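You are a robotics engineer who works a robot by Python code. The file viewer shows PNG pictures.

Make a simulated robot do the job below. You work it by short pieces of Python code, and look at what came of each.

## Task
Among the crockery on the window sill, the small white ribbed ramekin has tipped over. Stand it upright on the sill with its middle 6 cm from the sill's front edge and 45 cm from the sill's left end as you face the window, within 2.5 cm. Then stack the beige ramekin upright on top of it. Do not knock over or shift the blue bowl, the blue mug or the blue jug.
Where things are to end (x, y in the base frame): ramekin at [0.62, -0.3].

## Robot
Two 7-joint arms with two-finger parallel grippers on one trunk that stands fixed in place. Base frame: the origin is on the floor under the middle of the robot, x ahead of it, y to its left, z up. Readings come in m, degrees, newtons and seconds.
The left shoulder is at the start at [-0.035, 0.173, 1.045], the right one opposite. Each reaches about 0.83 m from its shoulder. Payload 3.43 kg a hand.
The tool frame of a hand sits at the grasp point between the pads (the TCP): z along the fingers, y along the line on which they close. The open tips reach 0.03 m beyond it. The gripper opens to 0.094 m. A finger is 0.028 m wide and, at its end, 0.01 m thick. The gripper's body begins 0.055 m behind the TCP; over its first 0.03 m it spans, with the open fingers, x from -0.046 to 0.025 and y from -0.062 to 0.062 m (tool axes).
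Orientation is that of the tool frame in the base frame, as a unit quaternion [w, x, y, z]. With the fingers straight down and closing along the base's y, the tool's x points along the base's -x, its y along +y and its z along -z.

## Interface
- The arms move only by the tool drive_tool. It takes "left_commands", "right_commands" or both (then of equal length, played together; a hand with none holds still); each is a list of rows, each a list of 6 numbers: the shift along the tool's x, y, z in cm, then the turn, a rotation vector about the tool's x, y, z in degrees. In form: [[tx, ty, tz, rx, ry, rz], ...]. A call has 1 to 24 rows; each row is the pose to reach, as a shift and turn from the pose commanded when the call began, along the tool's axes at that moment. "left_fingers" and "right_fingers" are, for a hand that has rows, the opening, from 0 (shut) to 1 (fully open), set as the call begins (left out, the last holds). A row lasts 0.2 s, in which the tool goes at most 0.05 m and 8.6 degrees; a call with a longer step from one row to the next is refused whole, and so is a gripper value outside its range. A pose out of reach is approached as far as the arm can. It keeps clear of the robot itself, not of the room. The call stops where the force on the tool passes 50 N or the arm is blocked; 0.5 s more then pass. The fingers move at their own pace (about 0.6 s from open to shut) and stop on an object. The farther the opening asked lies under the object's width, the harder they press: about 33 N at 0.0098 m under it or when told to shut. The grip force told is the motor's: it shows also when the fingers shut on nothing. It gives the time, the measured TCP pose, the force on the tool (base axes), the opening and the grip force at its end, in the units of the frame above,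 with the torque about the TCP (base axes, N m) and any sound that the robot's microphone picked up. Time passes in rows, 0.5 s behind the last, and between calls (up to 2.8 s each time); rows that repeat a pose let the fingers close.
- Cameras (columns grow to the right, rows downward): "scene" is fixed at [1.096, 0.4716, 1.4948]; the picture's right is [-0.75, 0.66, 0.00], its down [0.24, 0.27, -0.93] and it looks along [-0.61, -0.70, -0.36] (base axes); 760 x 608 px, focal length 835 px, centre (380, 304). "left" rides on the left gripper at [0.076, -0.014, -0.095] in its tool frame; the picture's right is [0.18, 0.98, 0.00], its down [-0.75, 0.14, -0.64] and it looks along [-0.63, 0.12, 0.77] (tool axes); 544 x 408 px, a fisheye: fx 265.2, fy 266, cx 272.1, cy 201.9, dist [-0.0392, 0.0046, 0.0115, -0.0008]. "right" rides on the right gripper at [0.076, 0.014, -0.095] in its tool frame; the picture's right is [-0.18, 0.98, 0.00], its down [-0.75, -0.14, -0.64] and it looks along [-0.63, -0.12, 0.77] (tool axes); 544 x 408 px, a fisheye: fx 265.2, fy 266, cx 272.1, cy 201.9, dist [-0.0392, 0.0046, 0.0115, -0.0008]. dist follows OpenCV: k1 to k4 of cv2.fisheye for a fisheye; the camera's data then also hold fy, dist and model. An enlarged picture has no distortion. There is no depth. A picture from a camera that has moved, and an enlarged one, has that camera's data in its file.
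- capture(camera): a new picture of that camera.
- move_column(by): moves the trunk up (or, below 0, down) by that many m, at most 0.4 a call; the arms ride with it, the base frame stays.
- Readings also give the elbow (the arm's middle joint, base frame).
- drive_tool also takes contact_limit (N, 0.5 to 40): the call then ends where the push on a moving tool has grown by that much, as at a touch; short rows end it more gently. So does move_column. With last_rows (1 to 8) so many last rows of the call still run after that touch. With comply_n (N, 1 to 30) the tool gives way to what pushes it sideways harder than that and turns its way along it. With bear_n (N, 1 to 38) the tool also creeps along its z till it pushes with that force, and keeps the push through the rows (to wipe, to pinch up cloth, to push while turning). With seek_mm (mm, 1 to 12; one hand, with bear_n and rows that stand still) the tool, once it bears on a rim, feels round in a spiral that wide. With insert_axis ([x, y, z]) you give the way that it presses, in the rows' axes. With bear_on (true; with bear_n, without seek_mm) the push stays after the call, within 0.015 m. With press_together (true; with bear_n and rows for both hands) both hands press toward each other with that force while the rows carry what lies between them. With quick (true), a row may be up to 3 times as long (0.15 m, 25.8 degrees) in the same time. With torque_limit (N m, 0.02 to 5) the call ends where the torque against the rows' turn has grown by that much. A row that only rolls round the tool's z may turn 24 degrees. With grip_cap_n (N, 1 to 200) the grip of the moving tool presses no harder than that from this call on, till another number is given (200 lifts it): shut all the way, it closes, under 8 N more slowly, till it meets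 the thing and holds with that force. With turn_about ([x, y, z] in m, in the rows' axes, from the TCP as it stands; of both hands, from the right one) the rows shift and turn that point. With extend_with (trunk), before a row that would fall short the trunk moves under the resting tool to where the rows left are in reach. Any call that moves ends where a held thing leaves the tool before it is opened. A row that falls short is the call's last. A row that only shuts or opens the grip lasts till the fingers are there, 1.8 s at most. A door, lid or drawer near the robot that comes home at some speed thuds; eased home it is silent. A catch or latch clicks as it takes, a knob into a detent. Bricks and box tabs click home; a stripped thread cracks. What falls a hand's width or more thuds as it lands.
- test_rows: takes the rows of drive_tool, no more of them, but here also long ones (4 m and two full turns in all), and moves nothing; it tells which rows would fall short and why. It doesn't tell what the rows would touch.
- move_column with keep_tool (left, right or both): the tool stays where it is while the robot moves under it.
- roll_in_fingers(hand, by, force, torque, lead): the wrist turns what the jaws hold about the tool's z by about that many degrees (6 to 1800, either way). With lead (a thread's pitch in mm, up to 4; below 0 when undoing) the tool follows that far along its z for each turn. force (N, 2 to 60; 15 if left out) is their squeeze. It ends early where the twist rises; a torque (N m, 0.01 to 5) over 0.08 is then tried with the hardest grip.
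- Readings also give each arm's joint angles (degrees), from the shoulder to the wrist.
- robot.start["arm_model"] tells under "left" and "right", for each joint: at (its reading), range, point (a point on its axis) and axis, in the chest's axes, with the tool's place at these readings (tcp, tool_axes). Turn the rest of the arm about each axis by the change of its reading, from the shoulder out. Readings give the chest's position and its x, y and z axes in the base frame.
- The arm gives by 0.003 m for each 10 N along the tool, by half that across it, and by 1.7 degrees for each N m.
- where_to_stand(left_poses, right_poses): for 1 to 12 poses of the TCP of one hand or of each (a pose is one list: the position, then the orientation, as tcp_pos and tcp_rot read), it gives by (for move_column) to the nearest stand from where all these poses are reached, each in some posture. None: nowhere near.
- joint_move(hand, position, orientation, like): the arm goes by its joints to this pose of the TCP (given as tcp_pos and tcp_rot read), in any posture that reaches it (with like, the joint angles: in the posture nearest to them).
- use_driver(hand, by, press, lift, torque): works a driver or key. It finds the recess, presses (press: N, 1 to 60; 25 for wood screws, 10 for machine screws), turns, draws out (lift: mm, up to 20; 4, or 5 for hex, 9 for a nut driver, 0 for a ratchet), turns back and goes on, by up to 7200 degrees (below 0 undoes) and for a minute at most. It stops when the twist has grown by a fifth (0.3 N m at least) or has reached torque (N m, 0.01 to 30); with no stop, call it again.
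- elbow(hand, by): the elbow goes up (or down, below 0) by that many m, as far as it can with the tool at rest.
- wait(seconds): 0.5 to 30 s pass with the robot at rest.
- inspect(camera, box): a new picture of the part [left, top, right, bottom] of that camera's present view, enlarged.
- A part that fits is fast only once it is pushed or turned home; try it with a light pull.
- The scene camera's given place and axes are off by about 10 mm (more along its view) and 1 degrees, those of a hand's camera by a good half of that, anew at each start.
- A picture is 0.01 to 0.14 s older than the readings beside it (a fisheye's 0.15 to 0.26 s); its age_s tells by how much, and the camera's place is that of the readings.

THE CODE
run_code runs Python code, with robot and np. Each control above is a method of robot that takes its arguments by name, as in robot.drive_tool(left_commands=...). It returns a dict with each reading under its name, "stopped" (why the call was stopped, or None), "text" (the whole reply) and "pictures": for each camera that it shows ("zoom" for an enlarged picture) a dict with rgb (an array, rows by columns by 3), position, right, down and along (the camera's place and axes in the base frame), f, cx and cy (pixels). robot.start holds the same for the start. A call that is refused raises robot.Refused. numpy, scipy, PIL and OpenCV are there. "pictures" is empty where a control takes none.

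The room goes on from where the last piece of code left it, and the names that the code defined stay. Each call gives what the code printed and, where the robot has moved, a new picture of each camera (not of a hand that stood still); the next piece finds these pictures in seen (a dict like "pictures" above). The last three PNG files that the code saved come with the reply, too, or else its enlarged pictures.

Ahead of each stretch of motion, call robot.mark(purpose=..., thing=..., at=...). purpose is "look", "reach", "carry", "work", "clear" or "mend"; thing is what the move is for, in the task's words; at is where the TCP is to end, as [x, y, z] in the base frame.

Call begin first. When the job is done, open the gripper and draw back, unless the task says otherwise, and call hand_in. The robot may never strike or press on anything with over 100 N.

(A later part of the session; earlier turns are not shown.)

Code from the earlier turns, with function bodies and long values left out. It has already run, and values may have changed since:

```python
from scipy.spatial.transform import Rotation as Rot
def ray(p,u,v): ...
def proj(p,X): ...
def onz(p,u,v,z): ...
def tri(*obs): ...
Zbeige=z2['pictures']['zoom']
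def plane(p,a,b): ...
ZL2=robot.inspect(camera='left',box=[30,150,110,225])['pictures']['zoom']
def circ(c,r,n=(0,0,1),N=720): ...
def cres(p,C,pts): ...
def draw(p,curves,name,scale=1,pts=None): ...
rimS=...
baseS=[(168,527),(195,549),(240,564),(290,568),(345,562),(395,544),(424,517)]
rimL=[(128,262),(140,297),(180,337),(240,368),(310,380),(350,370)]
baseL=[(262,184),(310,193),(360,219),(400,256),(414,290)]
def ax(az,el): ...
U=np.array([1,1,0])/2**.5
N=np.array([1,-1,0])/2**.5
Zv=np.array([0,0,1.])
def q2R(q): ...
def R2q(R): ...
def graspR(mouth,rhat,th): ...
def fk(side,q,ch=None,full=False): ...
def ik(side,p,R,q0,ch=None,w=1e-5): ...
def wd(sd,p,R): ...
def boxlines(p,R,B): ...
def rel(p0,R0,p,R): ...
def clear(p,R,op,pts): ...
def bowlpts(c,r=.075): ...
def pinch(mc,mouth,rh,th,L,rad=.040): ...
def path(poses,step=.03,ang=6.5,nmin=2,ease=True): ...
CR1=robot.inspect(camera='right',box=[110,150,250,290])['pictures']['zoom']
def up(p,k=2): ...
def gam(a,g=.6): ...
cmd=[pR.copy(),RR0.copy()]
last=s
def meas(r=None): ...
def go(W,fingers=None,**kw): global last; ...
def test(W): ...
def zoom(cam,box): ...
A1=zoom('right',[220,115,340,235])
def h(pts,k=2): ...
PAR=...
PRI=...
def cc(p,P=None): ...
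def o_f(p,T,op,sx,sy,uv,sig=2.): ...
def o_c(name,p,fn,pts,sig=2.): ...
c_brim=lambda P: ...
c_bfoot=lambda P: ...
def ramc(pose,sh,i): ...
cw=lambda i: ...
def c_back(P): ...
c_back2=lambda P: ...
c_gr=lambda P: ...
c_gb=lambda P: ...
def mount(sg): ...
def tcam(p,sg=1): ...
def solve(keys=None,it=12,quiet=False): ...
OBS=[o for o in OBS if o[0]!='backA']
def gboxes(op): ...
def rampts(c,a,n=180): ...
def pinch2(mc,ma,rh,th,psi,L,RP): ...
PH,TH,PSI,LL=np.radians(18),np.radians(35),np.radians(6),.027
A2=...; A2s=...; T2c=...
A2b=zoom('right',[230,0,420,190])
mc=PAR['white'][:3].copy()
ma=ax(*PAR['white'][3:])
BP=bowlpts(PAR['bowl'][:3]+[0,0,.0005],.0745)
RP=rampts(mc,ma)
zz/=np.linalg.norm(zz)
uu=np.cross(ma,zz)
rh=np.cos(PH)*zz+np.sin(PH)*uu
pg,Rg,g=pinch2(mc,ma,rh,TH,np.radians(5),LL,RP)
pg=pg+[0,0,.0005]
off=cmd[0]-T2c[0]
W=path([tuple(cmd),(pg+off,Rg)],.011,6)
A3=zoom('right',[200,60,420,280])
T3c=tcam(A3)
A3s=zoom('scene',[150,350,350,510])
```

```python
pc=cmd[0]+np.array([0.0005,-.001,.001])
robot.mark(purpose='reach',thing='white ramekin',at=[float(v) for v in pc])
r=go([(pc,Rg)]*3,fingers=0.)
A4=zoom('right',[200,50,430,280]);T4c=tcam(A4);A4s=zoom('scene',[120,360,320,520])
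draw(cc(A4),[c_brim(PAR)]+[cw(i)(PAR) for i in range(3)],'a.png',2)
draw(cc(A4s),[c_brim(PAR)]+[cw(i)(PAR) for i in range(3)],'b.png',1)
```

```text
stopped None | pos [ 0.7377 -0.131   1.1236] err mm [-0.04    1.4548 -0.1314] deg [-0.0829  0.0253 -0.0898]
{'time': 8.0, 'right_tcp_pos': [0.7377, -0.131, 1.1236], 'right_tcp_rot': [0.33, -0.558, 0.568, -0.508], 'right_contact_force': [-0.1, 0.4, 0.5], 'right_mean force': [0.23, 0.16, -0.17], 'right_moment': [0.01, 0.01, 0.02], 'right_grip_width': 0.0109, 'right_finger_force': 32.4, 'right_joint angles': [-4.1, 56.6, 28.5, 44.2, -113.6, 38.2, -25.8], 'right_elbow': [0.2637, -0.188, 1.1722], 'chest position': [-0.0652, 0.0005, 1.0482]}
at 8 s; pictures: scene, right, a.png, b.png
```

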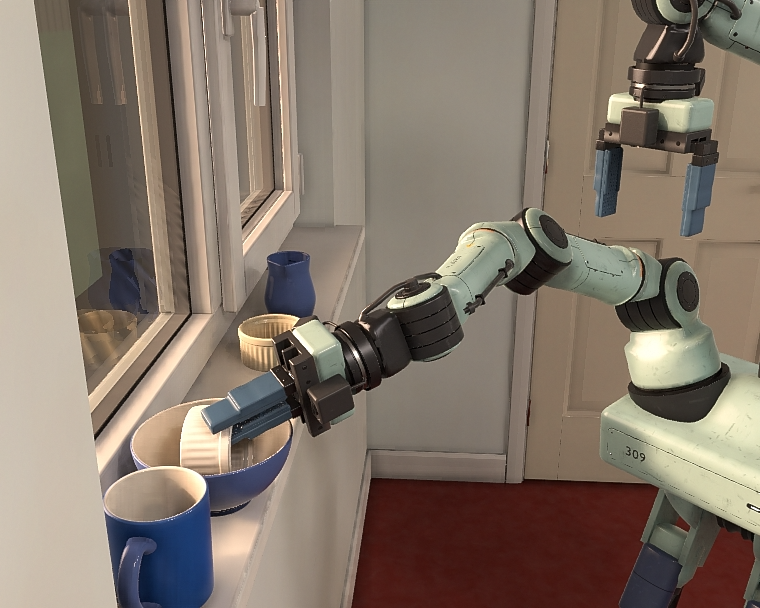

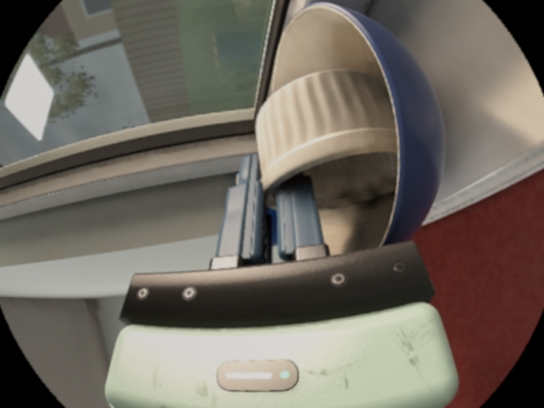

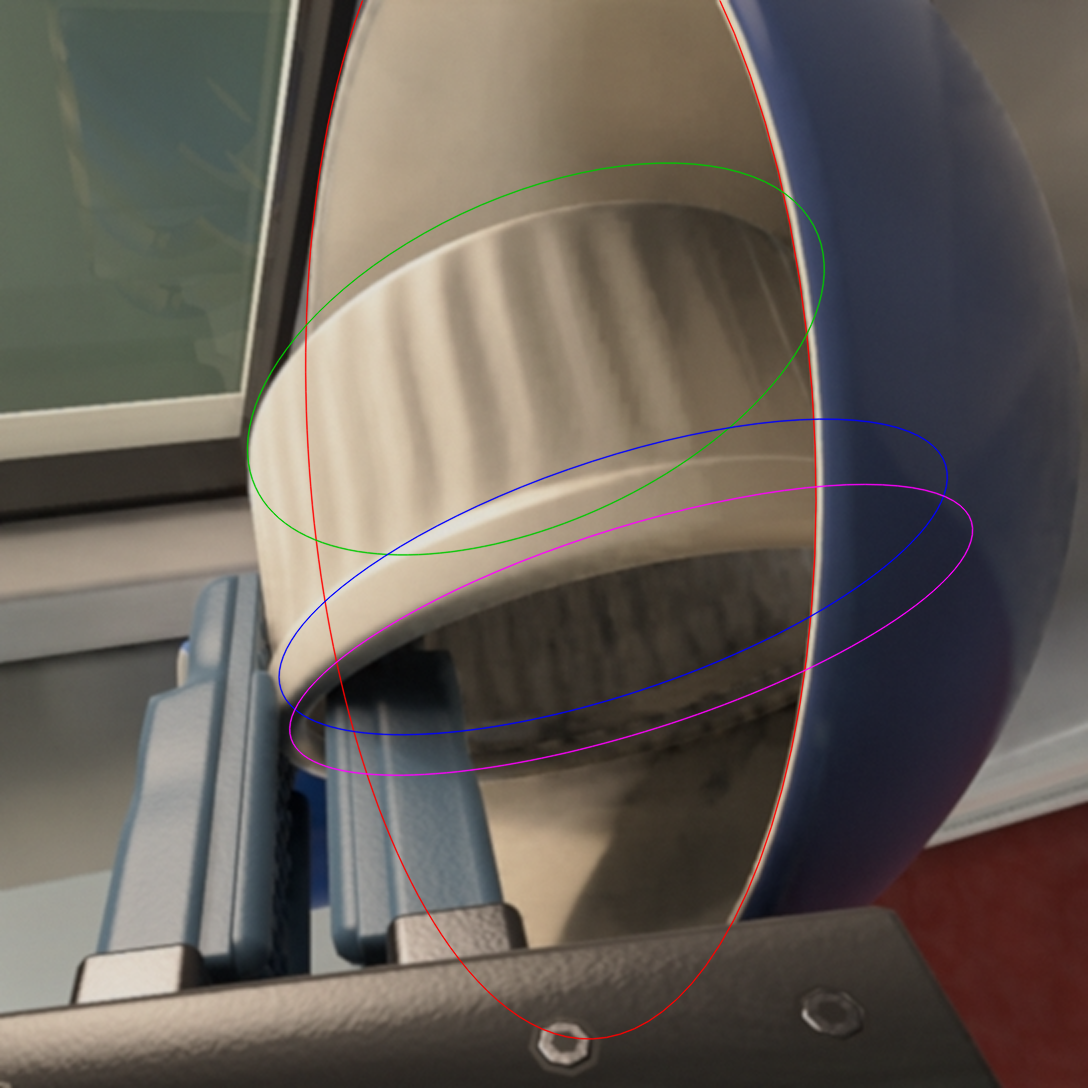

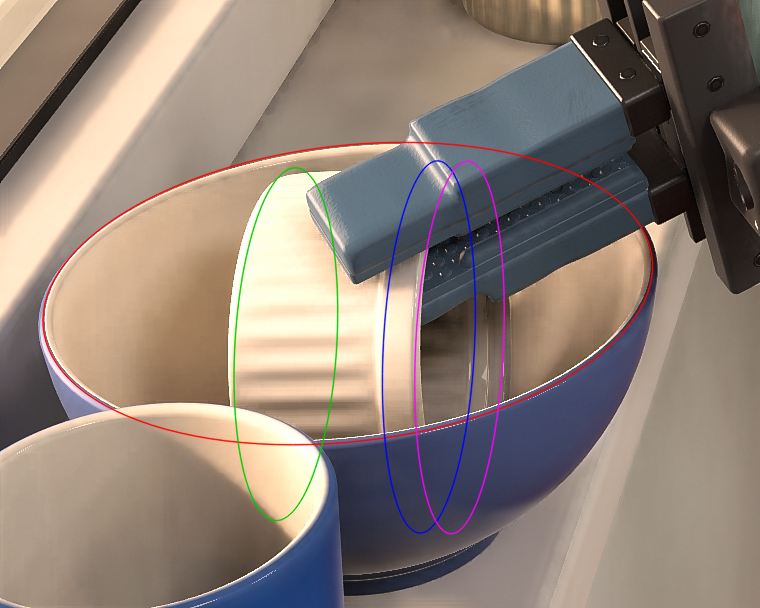

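```python
def fitram(obs,c0,a0,sh=None):
    sh=PAR['wsh'] if sh is None else sh
    e1=np.cross(a0,[.3,.5,.8]);e1/=np.linalg.norm(e1);e2=np.cross(a0,e1);R_,H,rb_,hs,ri=sh
    def un(x):
        a=a0+x[3]*e1+x[4]*e2;return c0+x[:3],a/np.linalg.norm(a)
    def f(x):
        c,a=un(x);C=[(c-a*H,rb_),(c-a*hs,R_),(c-a*.002,R_),(c,ri)]
        return np.concatenate([cres(cc(p),circ(*C[i],a,N=180),pts)/sg for p,i,pts,sg in obs])
    x=np.zeros(5)
    for k in range(12):
        r0=f(x);J=np.stack([(f(x+1e-6*e)-r0)/1e-6 for e in np.eye(5)],1);x=x-np.linalg.lstsq(J,r0,rcond=None)[0]*(1 if k>2 else .6)
    print('res',np.abs(f(x)).max().round(2),'sd',np.sqrt(np.diag(np.linalg.inv(J.T@J))));return un(x)
c4,a4=fitram([(A4,0,h([(250,440),(275,370),(340,305),(430,250),(540,211),(640,201),(720,211),(780,237)]),2),(A4,1,h([(275,672),(320,610),(400,552),(500,503),(620,468),(740,456),(810,459)]),2),
  (A4,2,h([(300,765),(500,780),(600,768),(700,745),(790,712)]),2),(A4s,0,[(270,178),(245,220),(231,290),(228,350),(229,400)],3),(A4s,1,[(380,290),(376,350),(379,420)],3),(A4s,2,[(510,320),(510,380)],3)],mc,ma)
ch_,ah=T4c[1].T@(c4-T4c[0]),T4c[1].T@a4;print(c4,a4,'in hand',ch_,ah)
def place(ch_,ah,c,az):
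    t=np.array([0,0,1.])-ah[2]*ah;t/=np.linalg.norm(t);tw=ax(az,0)
    R=np.stack([Zv,tw,np.cross(Zv,tw)],1)@np.stack([ah,t,np.cross(ah,t)],1).T
    return np.array(c)-R@ch_,R
ZS=PAR['sill'][0];HR=.048
ct=np.array([.62,-.30,ZS+HR])
GP=rampts(np.array([*PAR['beige'][:2],ZS+HR]),Zv,60)
SP=np.array([U*u+N*n+Zv*ZS for u in np.arange(-.1,.5,.005) for n in np.arange(.586,.74,.01)]+[U*u+N*.735+Zv*z_ for u in np.arange(-.1,.5,.01) for z_ in np.arange(1.03,1.35,.01)])
for az in(-45,-35,-25,-15):
    p,R=place(ch_,ah,ct,np.radians(az))
    q,e=ik('right',p,R,np.array(last['right_joint angles']))
    print(az,p,'wd',wd('right',p,R).round(3),wd('right',p+[0,0,.075],R).round(3),'beige',clear(p,R,.026,GP).min().round(3),'bowl',clear(p,R,.026,BP).min().round(3),'sill',clear(p,R,.026,SP)[6:].min().round(3),q.round(),round(e,4))
```

```text
res 3.04 sd [0.0003 0.0001 0.0003 0.0048 0.0058]
[ 0.7366 -0.1344  1.0805] [-0.7008  0.7069  0.0957] in hand [-0.0053  0.0388  0.0104] [-0.5549  0.023  -0.8316]
-45 [ 0.5847 -0.3191  1.0787] wd 0.58 0.611 beige 0.015 bowl 0.117 sill 0.085 [ 12.  39.  31.  56. -69.  71.  65.] 0.0
-35 [ 0.5885 -0.325   1.0787] wd 0.575 0.605 beige 0.012 bowl 0.123 sill 0.081 [ 16.  37.  33.  59. -66.  65.  55.] 0.0
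-25 [ 0.5933 -0.3301  1.0787] wd 0.574 0.605 beige 0.009 bowl 0.127 sill 0.071 [ 21.  36.  37.  59. -63.  61.  43.] 0.0
-15 [ 0.599  -0.3342  1.0787] wd 0.578 0.608 beige 0.01 bowl 0.131 sill 0.061 [ 25.  38.  43.  58. -60.  59.  30.] 0.0
at 8 s; pictures: none, as the robot has not moved
```

```python
from scipy.spatial import cKDTree
bc=PAR['bowl'][:3]
BPf=np.vstack([circ([bc[0],bc[1],bc[2]-dz],rr-k,N=240) for dz,rr in zip(np.arange(0,.06,.003),np.interp(np.arange(0,.06,.003),[0,.01,.02,.035,.05,.06],[.0745,.073,.070,.062,.049,.036])) for k in(0,.004)])
tB,tG,tS=cKDTree(BPf),cKDTree(GP),cKDTree(SP)
AZ=np.radians(-40)
pp,Rp=place(ch_,ah,ct,AZ);cen=ch_-.024*ah
def slerp(Ra,Rb,f): return (Rot.from_matrix(Ra)*Rot.from_rotvec(f*Rot.from_matrix(Ra.T@Rb).as_rotvec())).as_matrix()
def bycen(C,R): return np.array(C)-R@cen,R
off=np.array([-.0004,.0,.003])
print('off now',cmd[0]-T4c[0],np.degrees(Rot.from_matrix(Rg.T@Rp).magnitude()))
C0=cmd[0]-off+Rg@cen
keys=[(cmd[0]-off,Rg),bycen(C0+[-.003,0,.035],slerp(Rg,Rp,.02)),bycen(C0+[-.016,-.008,.078],slerp(Rg,Rp,.16)),bycen([.685,-.212,1.158],slerp(Rg,Rp,.55)),bycen([.632,-.283,1.112],slerp(Rg,Rp,.92)),(pp+[0,0,.016],Rp)]
Wt=path(keys,.018,6.5);print(len(Wt))
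RH=rampts(ch_,ah,90)
for p,R in Wt:
    X=p+RH@R.T
    print(p,'wd %.3f'%wd('right',p+off,R),'ram-bowl %.3f ram-beige %.3f ram-sill %.3f'%tuple(t.query(X)[0].min() for t in(tB,tG,tS)),'hand %.3f %.3f %.3f'%tuple(clear(p,R,.011,Q).min() for Q in(BPf,GP,SP)))
W=[(p+off,R) for p,R in Wt];print(test(W))
```

```text
off now [ 0.0001 -0.0004  0.0028] 126.27686734770204
24
[ 0.7372 -0.1322  1.138 ] wd 0.604 ram-bowl 0.010 ram-beige 0.235 ram-sill 0.024 hand 0.018 0.160 0.083
[ 0.7356 -0.1333  1.1552] wd 0.608 ram-bowl 0.017 ram-beige 0.235 ram-sill 0.041 hand 0.032 0.167 0.086
[ 0.7329 -0.1366  1.172 ] wd 0.613 ram-bowl 0.021 ram-beige 0.233 ram-sill 0.056 hand 0.047 0.173 0.085
[ 0.7292 -0.1417  1.1876] wd 0.619 ram-bowl 0.025 ram-beige 0.231 ram-sill 0.067 hand 0.064 0.177 0.083
[ 0.7251 -0.1474  1.1998] wd 0.625 ram-bowl 0.030 ram-beige 0.228 ram-sill 0.065 hand 0.077 0.180 0.082
[ 0.7205 -0.1538  1.2093] wd 0.629 ram-bowl 0.036 ram-beige 0.225 ram-sill 0.064 hand 0.087 0.183 0.080
[ 0.715  -0.1611  1.2158] wd 0.633 ram-bowl 0.037 ram-beige 0.220 ram-sill 0.062 hand 0.095 0.184 0.079
[ 0.7087 -0.1694  1.2194] wd 0.636 ram-bowl 0.036 ram-beige 0.214 ram-sill 0.061 hand 0.099 0.185 0.078
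[ 0.7016 -0.1786  1.2199] wd 0.636 ram-bowl 0.033 ram-beige 0.206 ram-sill 0.059 hand 0.095 0.184 0.077
[ 0.6938 -0.1886  1.2178] wd 0.636 ram-bowl 0.029 ram-beige 0.196 ram-sill 0.058 hand 0.091 0.182 0.077
[ 0.6854 -0.1993  1.2138] wd 0.634 ram-bowl 0.025 ram-beige 0.185 ram-sill 0.056 hand 0.086 0.179 0.074
[ 0.6768 -0.2103  1.2087] wd 0.632 ram-bowl 0.021 ram-beige 0.174 ram-sill 0.055 hand 0.082 0.174 0.072
[ 0.668  -0.2215  1.2034] wd 0.629 ram-bowl 0.018 ram-beige 0.162 ram-sill 0.053 hand 0.080 0.168 0.070
[ 0.6592 -0.2326  1.1983] wd 0.628 ram-bowl 0.017 ram-beige 0.150 ram-sill 0.052 hand 0.080 0.164 0.068
[ 0.6506 -0.2436  1.1933] wd 0.626 ram-bowl 0.018 ram-beige 0.138 ram-sill 0.050 hand 0.084 0.159 0.066
[ 0.6419 -0.2545  1.1881] wd 0.624 ram-bowl 0.021 ram-beige 0.126 ram-sill 0.049 hand 0.089 0.143 0.065
[ 0.6333 -0.2654  1.1822] wd 0.622 ram-bowl 0.026 ram-beige 0.114 ram-sill 0.048 hand 0.095 0.127 0.064
[ 0.6246 -0.2764  1.1753] wd 0.619 ram-bowl 0.034 ram-beige 0.101 ram-sill 0.047 hand 0.102 0.111 0.063
[ 0.6158 -0.2873  1.1664] wd 0.615 ram-bowl 0.043 ram-beige 0.086 ram-sill 0.045 hand 0.110 0.094 0.062
[ 0.6075 -0.2976  1.1553] wd 0.610 ram-bowl 0.051 ram-beige 0.071 ram-sill 0.044 hand 0.118 0.076 0.062
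[ 0.6005 -0.3061  1.1419] wd 0.604 ram-bowl 0.059 ram-beige 0.057 ram-sill 0.043 hand 0.125 0.059 0.062
[ 0.595  -0.3125  1.1268] wd 0.597 ram-bowl 0.064 ram-beige 0.046 ram-sill 0.042 hand 0.128 0.043 0.063
[ 0.5905 -0.3176  1.1109] wd 0.590 ram-bowl 0.070 ram-beige 0.040 ram-sill 0.031 hand 0.126 0.031 0.052
[ 0.5865 -0.3221  1.0947] wd 0.584 ram-bowl 0.076 ram-beige 0.034 ram-sill 0.017 hand 0.125 0.025 0.036
right hand would fall short: row 6, 7, 8, 9, 10, 11, 12, 13, 14 (row 6: the arm is stretched; short by 0.011 m and 5.0 degrees; another posture of the arm reaches the last pose; with extend_with the robot looks for a place from which the rows are in reach)
at 8 s; pictures: scene
```

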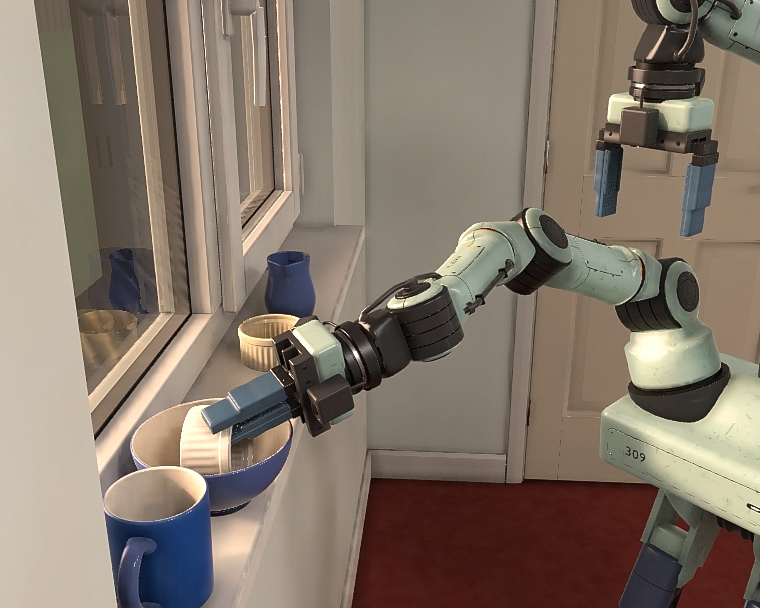

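```python
def aim(R,az,el):
    d=ax(np.radians(az),np.radians(el));v=np.cross(R[:,2],d);return Rot.from_rotvec(v/np.linalg.norm(v)*np.arcsin(np.linalg.norm(v))).as_matrix()@R
def azel(R): return np.degrees([np.arctan2(R[1,2],R[0,2]),np.arcsin(R[2,2])]).round(1)
print([azel(slerp(Rg,Rp,f)) for f in(0,.16,.55,.92,1)])
keys=[(cmd[0]-off,Rg),bycen(C0+[-.005,0,.035],aim(slerp(Rg,Rp,.02),-13,-15)),bycen(C0+[-.024,-.008,.076],aim(slerp(Rg,Rp,.16),-15,-16)),bycen([.675,-.212,1.158],aim(slerp(Rg,Rp,.55),-24,-31)),bycen([.628,-.283,1.112],aim(slerp(Rg,Rp,.92),-36,-51)),(pp+[0,0,.016],Rp)]
Wt=path(keys,.018,6.5);print(len(Wt))
for p,R in Wt:
    X=p+RH@R.T
    print(p,'wd %.3f'%wd('right',p+off,R),'ram-bowl %.3f ram-beige %.3f ram-sill %.3f'%tuple(t.query(X)[0].min() for t in(tB,tG,tS)),'hand %.3f %.3f %.3f'%tuple(clear(p,R,.011,Q).min() for Q in(BPf,GP,SP)))
W=[(p+off,R) for p,R in Wt];print(test(W))
```

```text
[array([-12.4, -15.5]), array([-21.2, -17.9]), array([-38.2, -32.3]), array([-42.2, -52. ]), array([-40. , -56.3])]
24
[ 0.7362 -0.1322  1.1381] wd 0.603 ram-bowl 0.010 ram-beige 0.234 ram-sill 0.024 hand 0.018 0.159 0.082
[ 0.7331 -0.1334  1.1552] wd 0.604 ram-bowl 0.017 ram-beige 0.234 ram-sill 0.041 hand 0.032 0.165 0.088
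[ 0.7279 -0.1371  1.1714] wd 0.604 ram-bowl 0.017 ram-beige 0.231 ram-sill 0.056 hand 0.048 0.167 0.088
[ 0.7213 -0.1431  1.1864] wd 0.603 ram-bowl 0.020 ram-beige 0.228 ram-sill 0.069 hand 0.063 0.167 0.088
[ 0.714  -0.1504  1.1987] wd 0.602 ram-bowl 0.024 ram-beige 0.223 ram-sill 0.073 hand 0.077 0.164 0.088
[ 0.7068 -0.1584  1.2075] wd 0.601 ram-bowl 0.031 ram-beige 0.218 ram-sill 0.072 hand 0.088 0.162 0.086
[ 0.6997 -0.1672  1.2131] wd 0.599 ram-bowl 0.030 ram-beige 0.211 ram-sill 0.071 hand 0.094 0.159 0.085
[ 0.6925 -0.1768  1.2155] wd 0.598 ram-bowl 0.028 ram-beige 0.203 ram-sill 0.070 hand 0.092 0.155 0.084
[ 0.6854 -0.1869  1.2153] wd 0.597 ram-bowl 0.026 ram-beige 0.195 ram-sill 0.068 hand 0.090 0.152 0.082
[ 0.6782 -0.1974  1.213 ] wd 0.595 ram-bowl 0.024 ram-beige 0.185 ram-sill 0.067 hand 0.086 0.150 0.080
[ 0.671  -0.2081  1.2093] wd 0.594 ram-bowl 0.023 ram-beige 0.174 ram-sill 0.065 hand 0.083 0.146 0.079
[ 0.6637 -0.2188  1.2049] wd 0.593 ram-bowl 0.021 ram-beige 0.164 ram-sill 0.063 hand 0.080 0.141 0.077
[ 0.6564 -0.2294  1.2003] wd 0.592 ram-bowl 0.021 ram-beige 0.153 ram-sill 0.061 hand 0.080 0.137 0.073
[ 0.6489 -0.2397  1.196 ] wd 0.592 ram-bowl 0.022 ram-beige 0.142 ram-sill 0.059 hand 0.083 0.135 0.071
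[ 0.6413 -0.2498  1.1918] wd 0.592 ram-bowl 0.025 ram-beige 0.132 ram-sill 0.057 hand 0.087 0.135 0.068
[ 0.6338 -0.2597  1.1873] wd 0.592 ram-bowl 0.028 ram-beige 0.122 ram-sill 0.055 hand 0.092 0.135 0.067
[ 0.6262 -0.2695  1.1822] wd 0.593 ram-bowl 0.032 ram-beige 0.111 ram-sill 0.053 hand 0.098 0.125 0.065
[ 0.6187 -0.2791  1.1759] wd 0.593 ram-bowl 0.037 ram-beige 0.099 ram-sill 0.052 hand 0.105 0.110 0.064
[ 0.6112 -0.2887  1.168 ] wd 0.593 ram-bowl 0.044 ram-beige 0.086 ram-sill 0.050 hand 0.112 0.094 0.064
[ 0.6038 -0.2981  1.1572] wd 0.592 ram-bowl 0.052 ram-beige 0.072 ram-sill 0.048 hand 0.119 0.077 0.063
[ 0.5974 -0.3065  1.1433] wd 0.591 ram-bowl 0.060 ram-beige 0.057 ram-sill 0.046 hand 0.126 0.059 0.063
[ 0.5929 -0.3127  1.1277] wd 0.588 ram-bowl 0.066 ram-beige 0.046 ram-sill 0.044 hand 0.132 0.043 0.063
[ 0.5894 -0.3177  1.1113] wd 0.586 ram-bowl 0.070 ram-beige 0.040 ram-sill 0.032 hand 0.129 0.031 0.053
[ 0.5865 -0.3221  1.0947] wd 0.584 ram-bowl 0.076 ram-beige 0.034 ram-sill 0.017 hand 0.125 0.025 0.036
every row is in reach
at 8 s; pictures: scene
```

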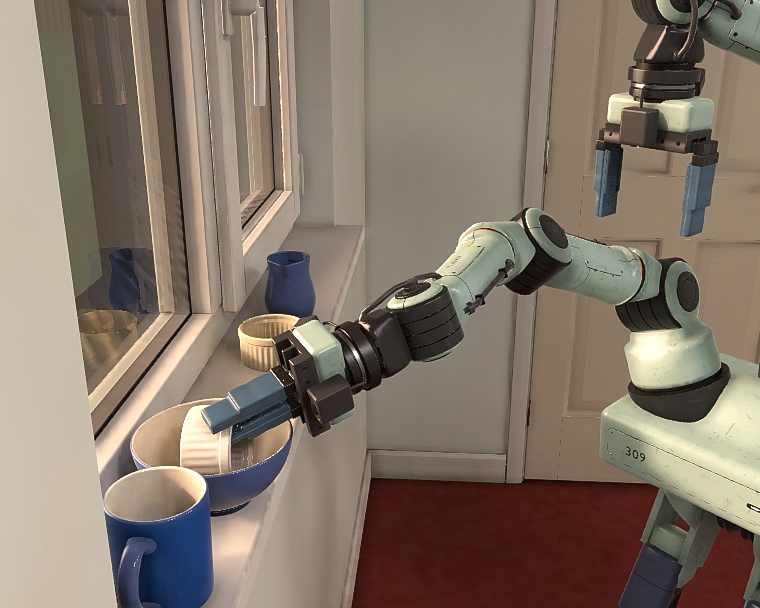

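```python
robot.mark(purpose='carry',thing='white ramekin',at=[float(v) for v in pp+off])
r=go(W)
A5=zoom('right',[200,40,460,300]);T5c=tcam(A5);A5s=zoom('scene',[200,290,340,402])
c5,a5=T5c[0]+T5c[1]@ch_,T5c[1]@ah;print(c5,a5,cmd[0]-T5c[0])
def rc(c,a,sh=None):
    R_,H,rb_,hs,ri=PAR['wsh'] if sh is None else sh
    return [circ(c-a*H,rb_,a),circ(c-a*hs,R_,a),circ(c-a*.002,R_,a)]
draw(cc(A5),rc(c5,a5),'a.png',2);draw(cc(A5s),rc(c5,a5),'b.png',2)
```

```text
stopped None | pos [ 0.5849 -0.3213  1.0964] err mm [-1.1692  0.8282 -1.2541] deg [0.1676 0.0364 0.158 ]
{'time': 13.3, 'right_tcp_pos': [0.5849, -0.3213, 1.0964], 'right_tcp_rot': [0.274, 0.345, 0.893, -0.092], 'right_contact_force': [-0.7, 0.1, -2.5], 'right_moment': [-0.03, 0.08, 0.03], 'right_grip_width': 0.0077, 'right_finger_force': 32.6, 'right_joint angles': [17.0, 39.0, 41.3, 54.9, -72.9, 73.4, 59.0], 'right_elbow': [0.2052, -0.2948, 1.2279], 'chest position': [-0.065, 0.0003, 1.0485]}
[ 0.6194 -0.2993  1.0889] [ 0.0019 -0.0042  1.    ] [ 0.0001 -0.0006  0.004 ]
at 13 s; pictures: scene, right, a.png, b.png
```

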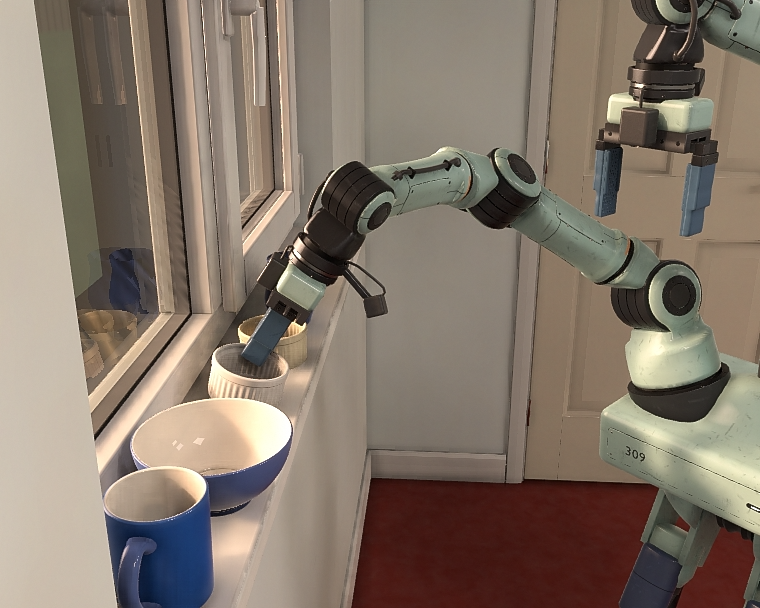

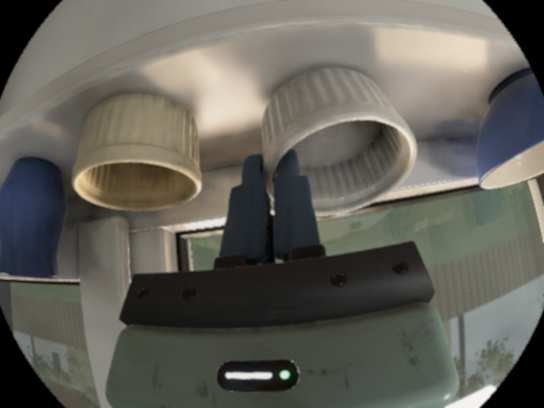

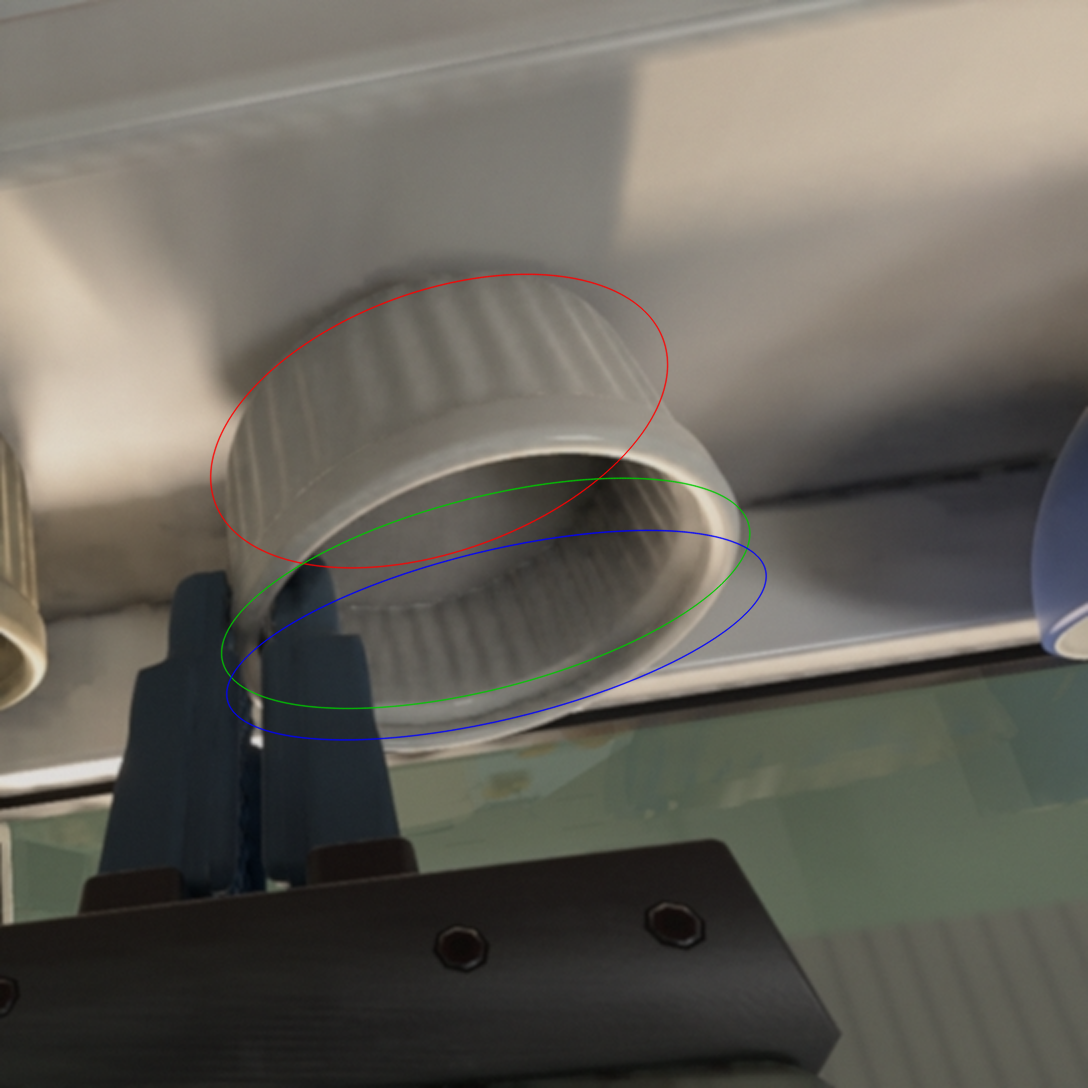

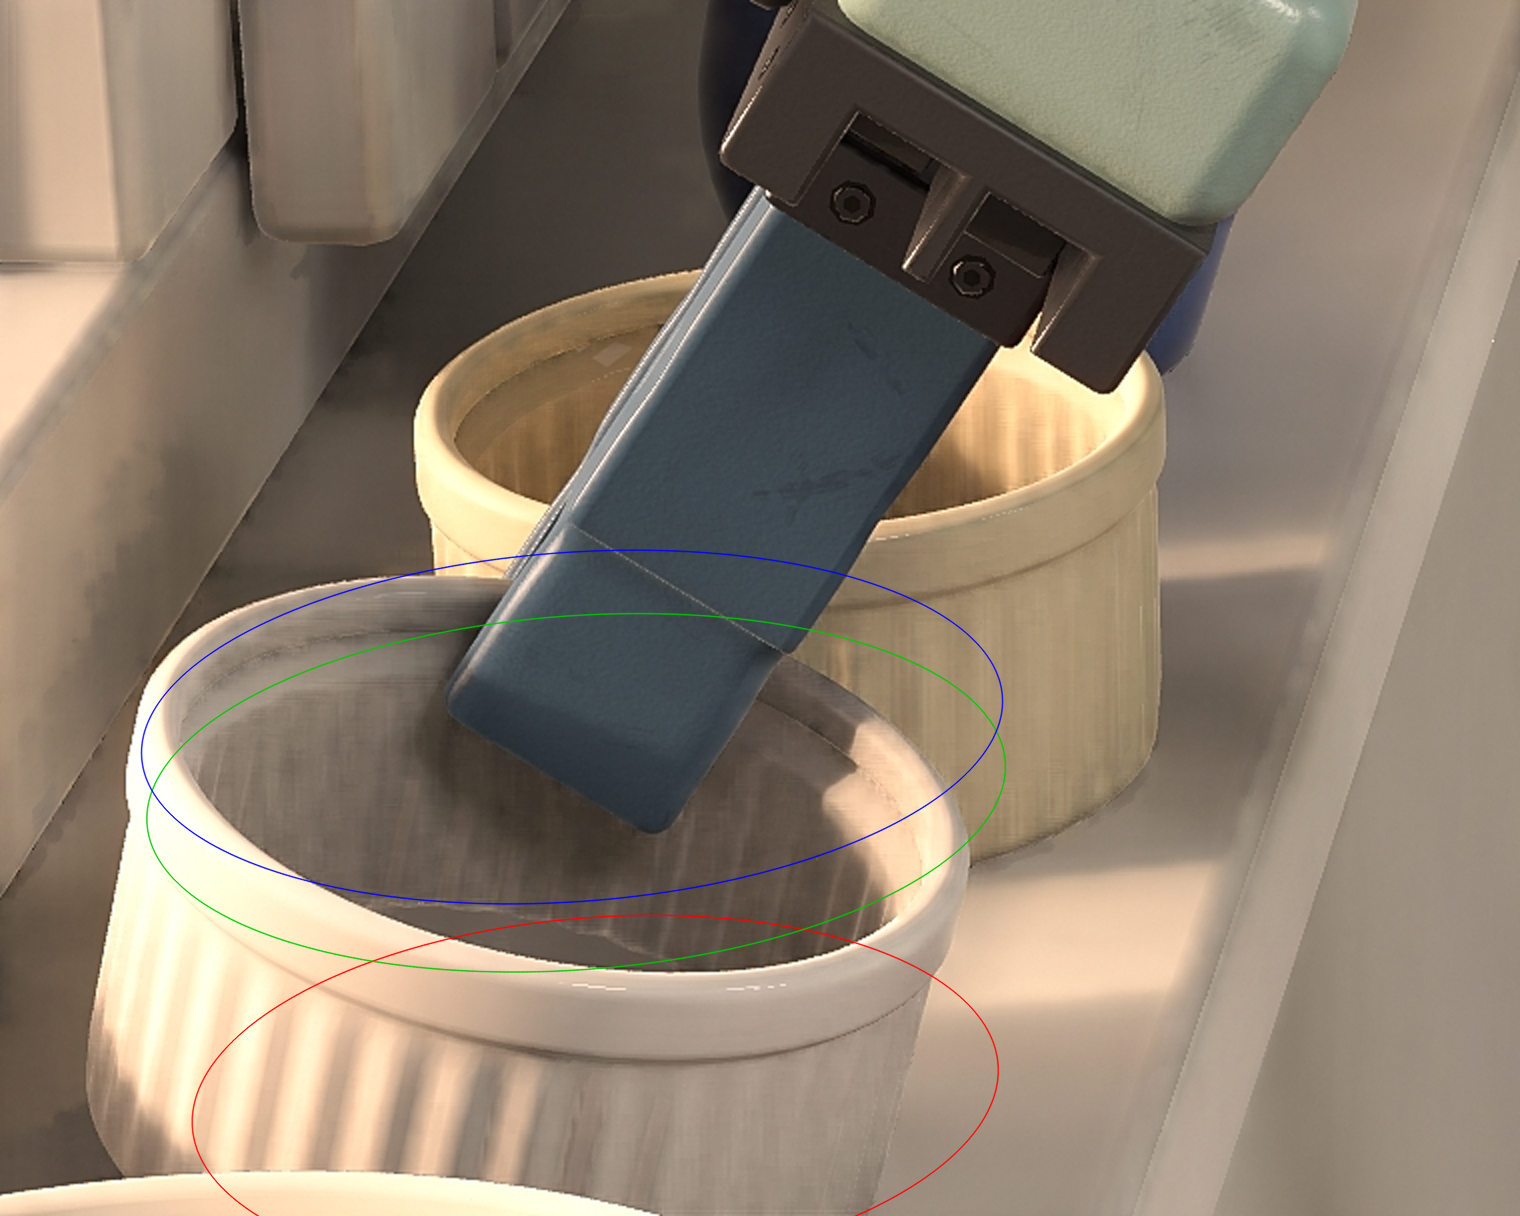

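```python
c5,a5=fitram([(A5,0,h([(228,470),(250,400),(310,340),(400,290),(480,274),(560,282)]),3),(A5,1,h([(250,560),(300,495),(380,440),(470,405),(560,393),(640,402),(690,435)]),2),
 (A5,2,h([(741,540),(715,610),(650,675),(570,716),(480,742),(400,752)]),2),(A5s,2,h([(140,700),(200,625),(290,587),(400,575),(800,658),(880,715),(945,785),(968,850)]),2),
 (A5s,1,h([(190,905),(270,968),(380,1018),(500,1050),(650,1063),(780,1050),(880,1015)]),3),(A5s,0,h([(87,1090),(100,1140),(120,1172)]),3)],c5-[0,0,.005],(a5-.2*N)/np.linalg.norm(a5-.2*N))
ch5,ah5=T5c[1].T@(c5-T5c[0]),T5c[1].T@a5
print(c5,a5,'tilt',np.degrees(np.arccos(a5[2])),np.degrees([a5@U,a5@N]),'in hand',ch5,ah5,'lowest',rampts(c5,a5)[:,2].min()-ZS)
A5g=zoom('right',[50,70,220,240])
draw(cc(A5),rc(c5,a5),'a.png',1);draw(cc(A5s),rc(c5,a5),'b.png',1);draw(cc(A5g),rc(np.array([*PAR['beige'][:2],ZS+HR]),Zv),'c.png',2)
p,R=place(ch5,ah5,ct,AZ);print(p,wd('right',p,R),azel(R))
```

```text
res 2.29 sd [0.0002 0.0003 0.0002 0.0051 0.0049]
[ 0.6217 -0.299   1.0824] [-0.1666  0.1776  0.9699] tilt 14.095287653901188 [  0.4477 -13.9464] in hand [-0.003   0.0403  0.0166] [-0.3321  0.0459 -0.9421] lowest 0.0009764237506888485
[ 0.5842 -0.3216  1.0867] 0.6220842021814664 [-40.  -70.4]
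at 13 s; pictures: a.png, b.png, c.png
```

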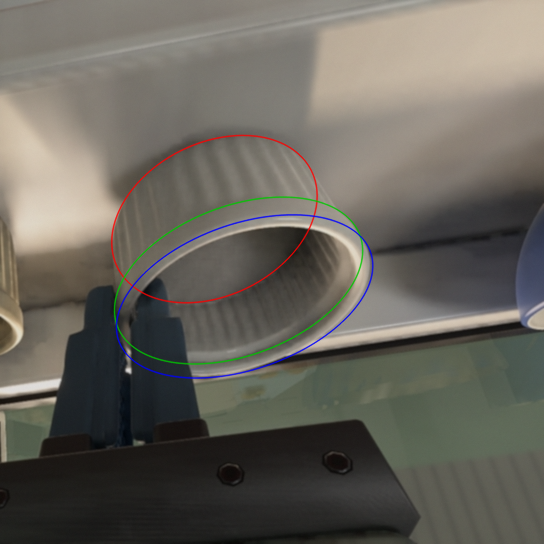

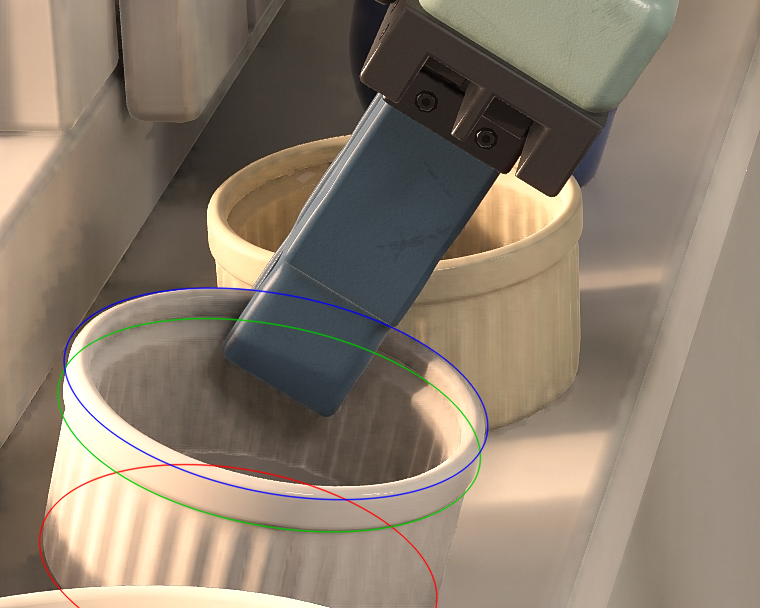

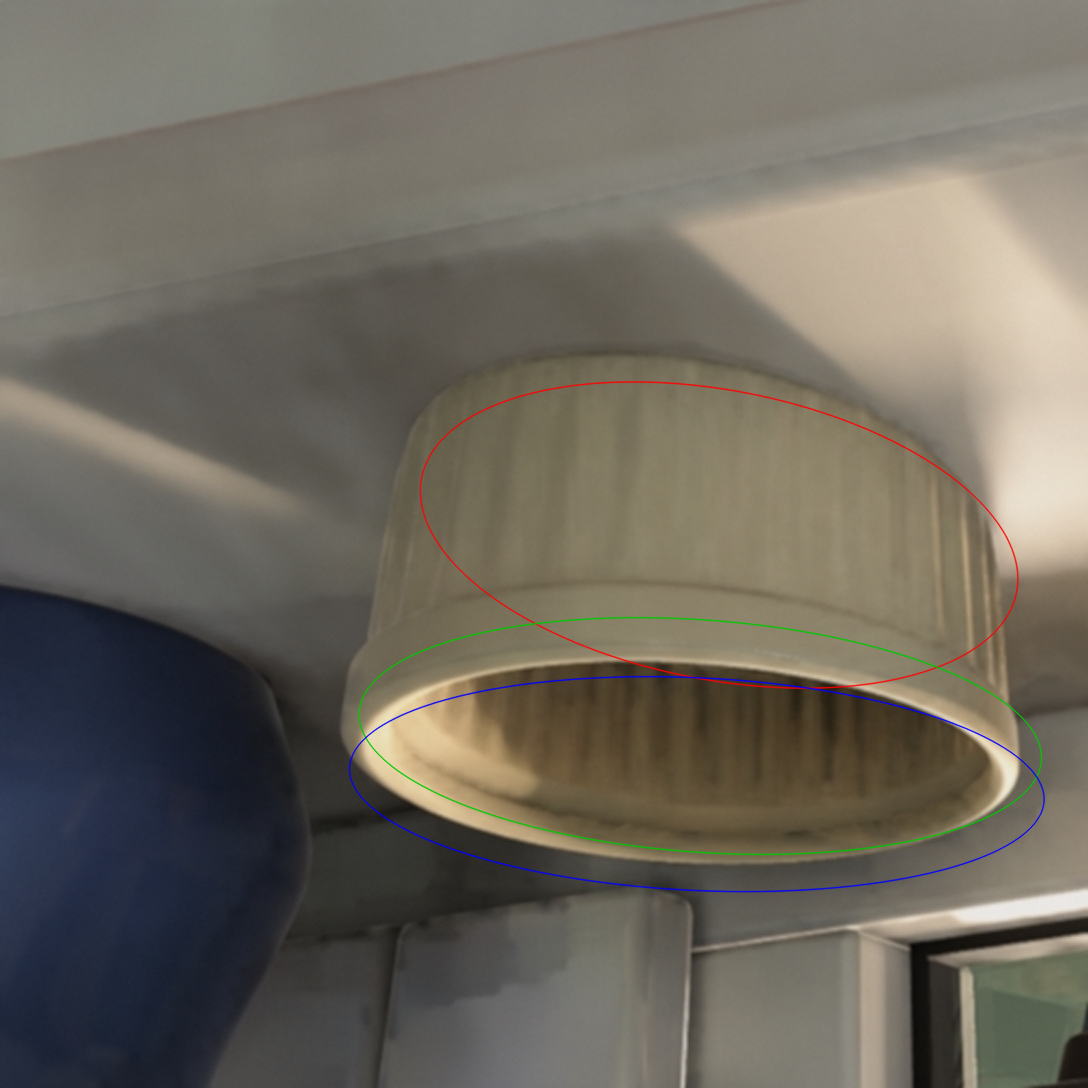

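```python
def cc(p,P=None):
    P=P or PAR;e=P[p['cam']]
    if p.get('dp') in P: e=e+P[p['dp']]
    M=np.stack([p['right'],p['down'],p['along']],1);M2=M@Rot.from_rotvec(e[3:]).as_matrix()
    q=dict(p);q['position']=np.array(p['position'])+M@e[:3];q['right'],q['down'],q['along']=M2.T;return q
def addpose(name,*pics):
    PAR[name]=np.zeros(6);PRI[name]=(np.zeros(6),[.001]*3+[.002]*3)
    for p in pics:p['dp']=name
addpose('d5',A5,A5g);addpose('d2',A2b)
PAR['gsh']=PAR['wsh'].copy();PRI['gsh']=(PAR['wsh'].copy(),[.002]*5)
cg=lambda i:(lambda P:ramc(np.array([*P['beige'][:2],P['sill'][0]+.002+P['gsh'][1],0,np.pi/2]),P['gsh'],i))
OBS=[o for o in OBS if o[0] not in('gS','gbS','gL','gbL','gbR')]
PRI['beige']=(PAR['beige'].copy(),[.05,.05,.001,.001,.001])
o_c('gS',Zbeige,cg(2),rimS[:7],3);o_c('gbS',Zbeige,cg(0),baseS,3);o_c('gL',ZL2,cg(2),rimL,3);o_c('gbL',ZL2,cg(0),baseL,3);o_c('gbR',CR1,cg(0),[(385,310),(410,306),(440,315),(465,334)],3)
o_c('gsS',Zbeige,cg(1),[(160,430),(200,453),(250,464),(300,466),(350,459),(400,440),(425,420)],3)
o_c('g50',A5g,cg(0),h([(412,428),(450,385),(520,361),(610,353),(720,362),(820,390),(900,428),(965,485),(995,540)]),2)
o_c('g51',A5g,cg(1),h([(352,662),(400,620),(500,592),(620,582),(760,593),(880,623),(970,663),(1012,705)]),2)
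o_c('g52',A5g,cg(2),h([(341,735),(380,785),(480,830),(600,856),(730,864),(860,857),(960,830),(1020,770)]),2)
solve()
ZS=PAR['sill'][0]
c5,a5=fitram([(A5,0,h([(228,470),(250,400),(310,340),(400,290),(480,274),(560,282)]),3),(A5,1,h([(250,560),(300,495),(380,440),(470,405),(560,393),(640,402),(690,435)]),2),
 (A5,2,h([(741,540),(715,610),(650,675),(570,716),(480,742),(400,752)]),2),(A5s,2,h([(140,700),(200,625),(290,587),(400,575),(800,658),(880,715),(945,785),(968,850)]),2),
 (A5s,1,h([(190,905),(270,968),(380,1018),(500,1050),(650,1063),(780,1050),(880,1015)]),3),(A5s,0,h([(87,1090),(100,1140),(120,1172)]),3)],c5,a5)
print(c5,a5,'lowest',rampts(c5,a5)[:,2].min()-ZS)
for uv in ((0,158),(1085,100)): X=onz(cc(A5g),*h([(uv[0],317 if uv[0]==0 else uv[1])])[0],ZS-.002);print('edge n',X@N,X@U)
chc,ahc=cmd[1].T@(c5-cmd[0]),cmd[1].T@a5
for az in(-50,-40,-30):
  for tx in (.62,.615,.61):
    p,R=place(chc,ahc,[tx,-.298,ZS+HR],np.radians(az));print(az,tx,p,wd('right',p,R).round(4),azel(R),test([(p,R)])[:90])
```

```text
scene [ 0.0012 -0.0003  0.0086  0.0036 -0.0004 -0.0043] +- [0.0022 0.0016 0.0015 0.0019 0.0022 0.0016]
right [-0.0009 -0.0021 -0.0116  0.0102 -0.0028  0.0101] +- [0.0004 0.0008 0.0009 0.0028 0.0022 0.0028]
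left [-0.0033 -0.0012  0.0005  0.0026 -0.002   0.0008] +- [0.0031 0.0029 0.0032 0.0054 0.005  0.0052]
fing [0.0136 0.0308 0.001 ] +- [0.0002 0.0008 0.0001]
bowl [ 0.7542 -0.1579  1.0957  0.0739  0.0334] +- [0.0009 0.0006 0.0005 0.0003 0.0009]
sill [1.0249 0.7376 0.7816] +- [0.001  0.0015 0.0043]
white [ 0.7341 -0.1376  1.0782  2.3521  0.0287] +- [0.001  0.0006 0.0007 0.0043 0.0077]
wsh [0.0457 0.0462 0.0435 0.0097 0.0434] +- [0.0006 0.0006 0.0008 0.0005 0.0007]
beige [ 0.5301 -0.3895  0.0463  0.0453  0.0433] +- [0.0008 0.0012 0.001  0.001  0.001 ]
d5 [ 0.0008  0.0038  0.0001 -0.0013  0.0006 -0.0001] +- [0.0009 0.0007 0.0008 0.002  0.002  0.0019]
d2 [ 0.0004  0.0003  0.0011 -0.0001  0.0001  0.    ] +- [0.0005 0.0006 0.0007 0.0019 0.0018 0.0019]
gsh [0.0449 0.0461 0.0433 0.0099 0.0432] +- [0.0003 0.0005 0.0004 0.0005 0.002 ]
5 [('brimS', 1.7), ('bfootS', 0.7), ('brimA', 0.9), ('bfootA', 0.7), ('wS0', 0.3), ('wS1', 0.6), ('wS2', 0.8), ('wS3', 0.8), ('wA0', 0.9), ('wA1', 1.3), ('wA2', 0.6), ('wA3', 1.6), ('backS', 0.1), ('backS2', 0.2), ('backL', 0.3), ('f', 0.3), ('f', 0.8), ('f', 0.3), ('f', 0.9), ('f', 0.1), ('f', 0.5), ('f', 0.0), ('f', 0.2), ('f', 0.9), ('f', 0.7), ('f', 0.6), ('f', 0.7), ('f', 0.6), ('f', 1.2), ('f', 0.9), ('f', 1.0), ('brimB', 0.8), ('bfootB', 0.5), ('wB0', 0.9), ('wB1', 1.3), ('wB2', 0.4), ('f', 0.2), ('f', 0.5), ('f', 1.1), ('f', 0.8), ('gS', 1.3), ('gbS', 0.6), ('gL', 0.8), ('gbL', 0.4), ('gbR', 1.6), ('gsS', 0.7), ('g50', 0.7), ('g51', 0.5), ('g52', 0.5)]
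res 6.57 sd [0.0002 0.0003 0.0002 0.005  0.0048]
[ 0.6234 -0.2976  1.0846] [-0.1595  0.1617  0.9739] lowest 0.00464456626631593
edge n 0.5912598590963949 0.04552259047172032
edge n 0.592104437064011 0.17891483459736154
-50 0.62 [ 0.5798 -0.3161  1.0876] 0.6208 [-50.  -69.3] every row is in reach
-50 0.615 [ 0.5748 -0.3161  1.0876] 0.6162 [-50.  -69.3] every row is in reach
-50 0.61 [ 0.5698 -0.3161  1.0876] 0.6116 [-50.  -69.3] every row is in reach
-40 0.62 [ 0.5835 -0.3228  1.0876] 0.6185 [-40.  -69.3] every row is in reach
-40 0.615 [ 0.5785 -0.3228  1.0876] 0.6139 [-40.  -69.3] every row is in reach
-40 0.61 [ 0.5735 -0.3228  1.0876] 0.6094 [-40.  -69.3] every row is in reach
-30 0.62 [ 0.5884 -0.3288  1.0876] 0.6193 [-30.  -69.3] every row is in reach
-30 0.615 [ 0.5834 -0.3288  1.0876] 0.6147 [-30.  -69.3] every row is in reach
-30 0.61 [ 0.5784 -0.3288  1.0876] 0.6102 [-30.  -69.3] every row is in reach
at 13 s; pictures: scene
```

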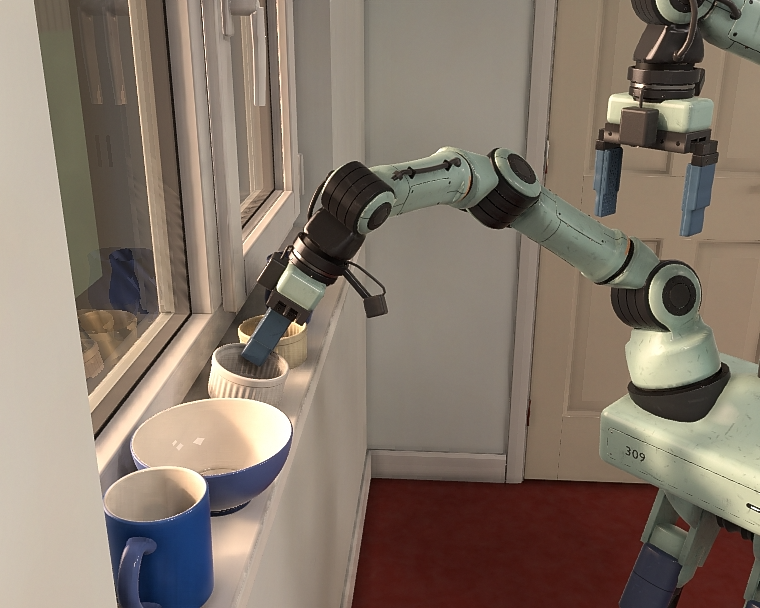

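```python
PAR['w5']=np.r_[c5,np.arctan2(a5[1],a5[0]),np.arcsin(a5[2])]
c5f=lambda i:(lambda P:ramc(P['w5'],P['wsh'],i))
for p,i,pts,sg in [(A5,0,h([(228,470),(250,400),(310,340),(400,290),(480,274),(560,282)]),3),(A5,1,h([(250,560),(300,495),(380,440),(470,405),(560,393),(640,402),(690,435)]),2),
 (A5,2,h([(741,540),(715,610),(650,675),(570,716),(480,742),(400,752)]),2),(A5s,2,h([(140,700),(200,625),(290,587),(400,575),(800,658),(880,715),(945,785),(968,850)]),3),
 (A5s,1,h([(190,905),(270,968),(380,1018),(500,1050),(650,1063),(780,1050),(880,1015)]),3),(A5s,0,h([(87,1090),(100,1140),(120,1172)]),3)]: o_c('w5',p,c5f(i),pts,sg)
addpose('d1',A1)
solve();ZS=PAR['sill'][0]
c5,a5=PAR['w5'][:3],ax(*PAR['w5'][3:]);print(c5,a5,'lowest',rampts(c5,a5)[:,2].min()-ZS)
draw(cc(A5s),boxlines(*T5c,gboxes(.0077)[:7]),'b.png',1)
```

```text
scene [-0.0001 -0.0024  0.007   0.0004  0.0002 -0.003 ] +- [0.0022 0.0016 0.0015 0.0019 0.0022 0.0017]
right [-0.0006 -0.0025 -0.0106  0.0125 -0.0036  0.0035] +- [0.0004 0.0008 0.0009 0.0028 0.0025 0.0026]
left [-0.0025 -0.0017  0.0007  0.0023 -0.0017  0.0012] +- [0.003  0.0029 0.0032 0.0054 0.0049 0.0052]
fing [0.0136 0.032  0.001 ] +- [0.0002 0.0009 0.0001]
bowl [ 0.7553 -0.1589  1.0951  0.0739  0.0328] +- [0.001  0.0007 0.0005 0.0003 0.0009]
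sill [1.0235 0.7389 0.7784] +- [0.001  0.0016 0.0043]
white [ 0.7347 -0.1385  1.0783  2.3502  0.0222] +- [0.001  0.0006 0.0006 0.0043 0.0071]
wsh [0.0448 0.0469 0.0426 0.0105 0.0436] +- [0.0003 0.0004 0.0004 0.0004 0.0007]
beige [ 0.5306 -0.3897  0.0463  0.0453  0.0433] +- [0.0008 0.0012 0.001  0.001  0.001 ]
d5 [ 0.0008  0.0018 -0.0001 -0.0011  0.0014 -0.0062] +- [0.0009 0.0006 0.0008 0.002  0.002  0.0026]
d2 [ 0.0009 -0.0002  0.001   0.0002  0.0005  0.0006] +- [0.0005 0.0006 0.0007 0.0019 0.0019 0.0019]
gsh [0.045  0.0459 0.0437 0.0101 0.0432] +- [0.0003 0.0005 0.0005 0.0005 0.002 ]
w5 [ 0.6231 -0.2978  1.0829  2.3063  1.3229] +- [0.0008 0.001  0.0008 0.0296 0.0071]
d1 [-0.      0.0001 -0.0006 -0.     -0.0005  0.0017] +- [0.0004 0.0004 0.0008 0.0018 0.0017 0.002 ]
11 [('brimS', 2.1), ('bfootS', 1.1), ('brimA', 1.2), ('bfootA', 0.7), ('wS0', 0.3), ('wS1', 0.8), ('wS2', 1.2), ('wS3', 1.0), ('wA0', 0.4), ('wA1', 1.4), ('wA2', 0.4), ('wA3', 2.3), ('backS', 0.2), ('backS2', 0.3), ('backL', 0.5), ('f', 1.1), ('f', 0.4), ('f', 0.3), ('f', 0.3), ('f', 0.2), ('f', 0.4), ('f', 0.4), ('f', 0.5), ('f', 0.8), ('f', 0.7), ('f', 0.3), ('f', 0.6), ('f', 1.0), ('f', 0.9), ('f', 0.6), ('f', 0.7), ('brimB', 0.8), ('bfootB', 0.4), ('wB0', 0.7), ('wB1', 1.5), ('wB2', 0.6), ('f', 0.4), ('f', 0.6), ('f', 0.9), ('f', 0.5), ('gS', 1.6), ('gbS', 1.0), ('gL', 0.8), ('gbL', 0.3), ('gbR', 1.7), ('gsS', 1.1), ('g50', 1.5), ('g51', 1.2), ('g52', 1.3), ('w5', 0.9), ('w5', 1.1), ('w5', 1.4), ('w5', 0.8), ('w5', 0.7), ('w5', 0.5)]
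[ 0.6231 -0.2978  1.0829] [-0.1646  0.1819  0.9694] lowest 0.0037058426202327688
at 13 s; pictures: b.png
```

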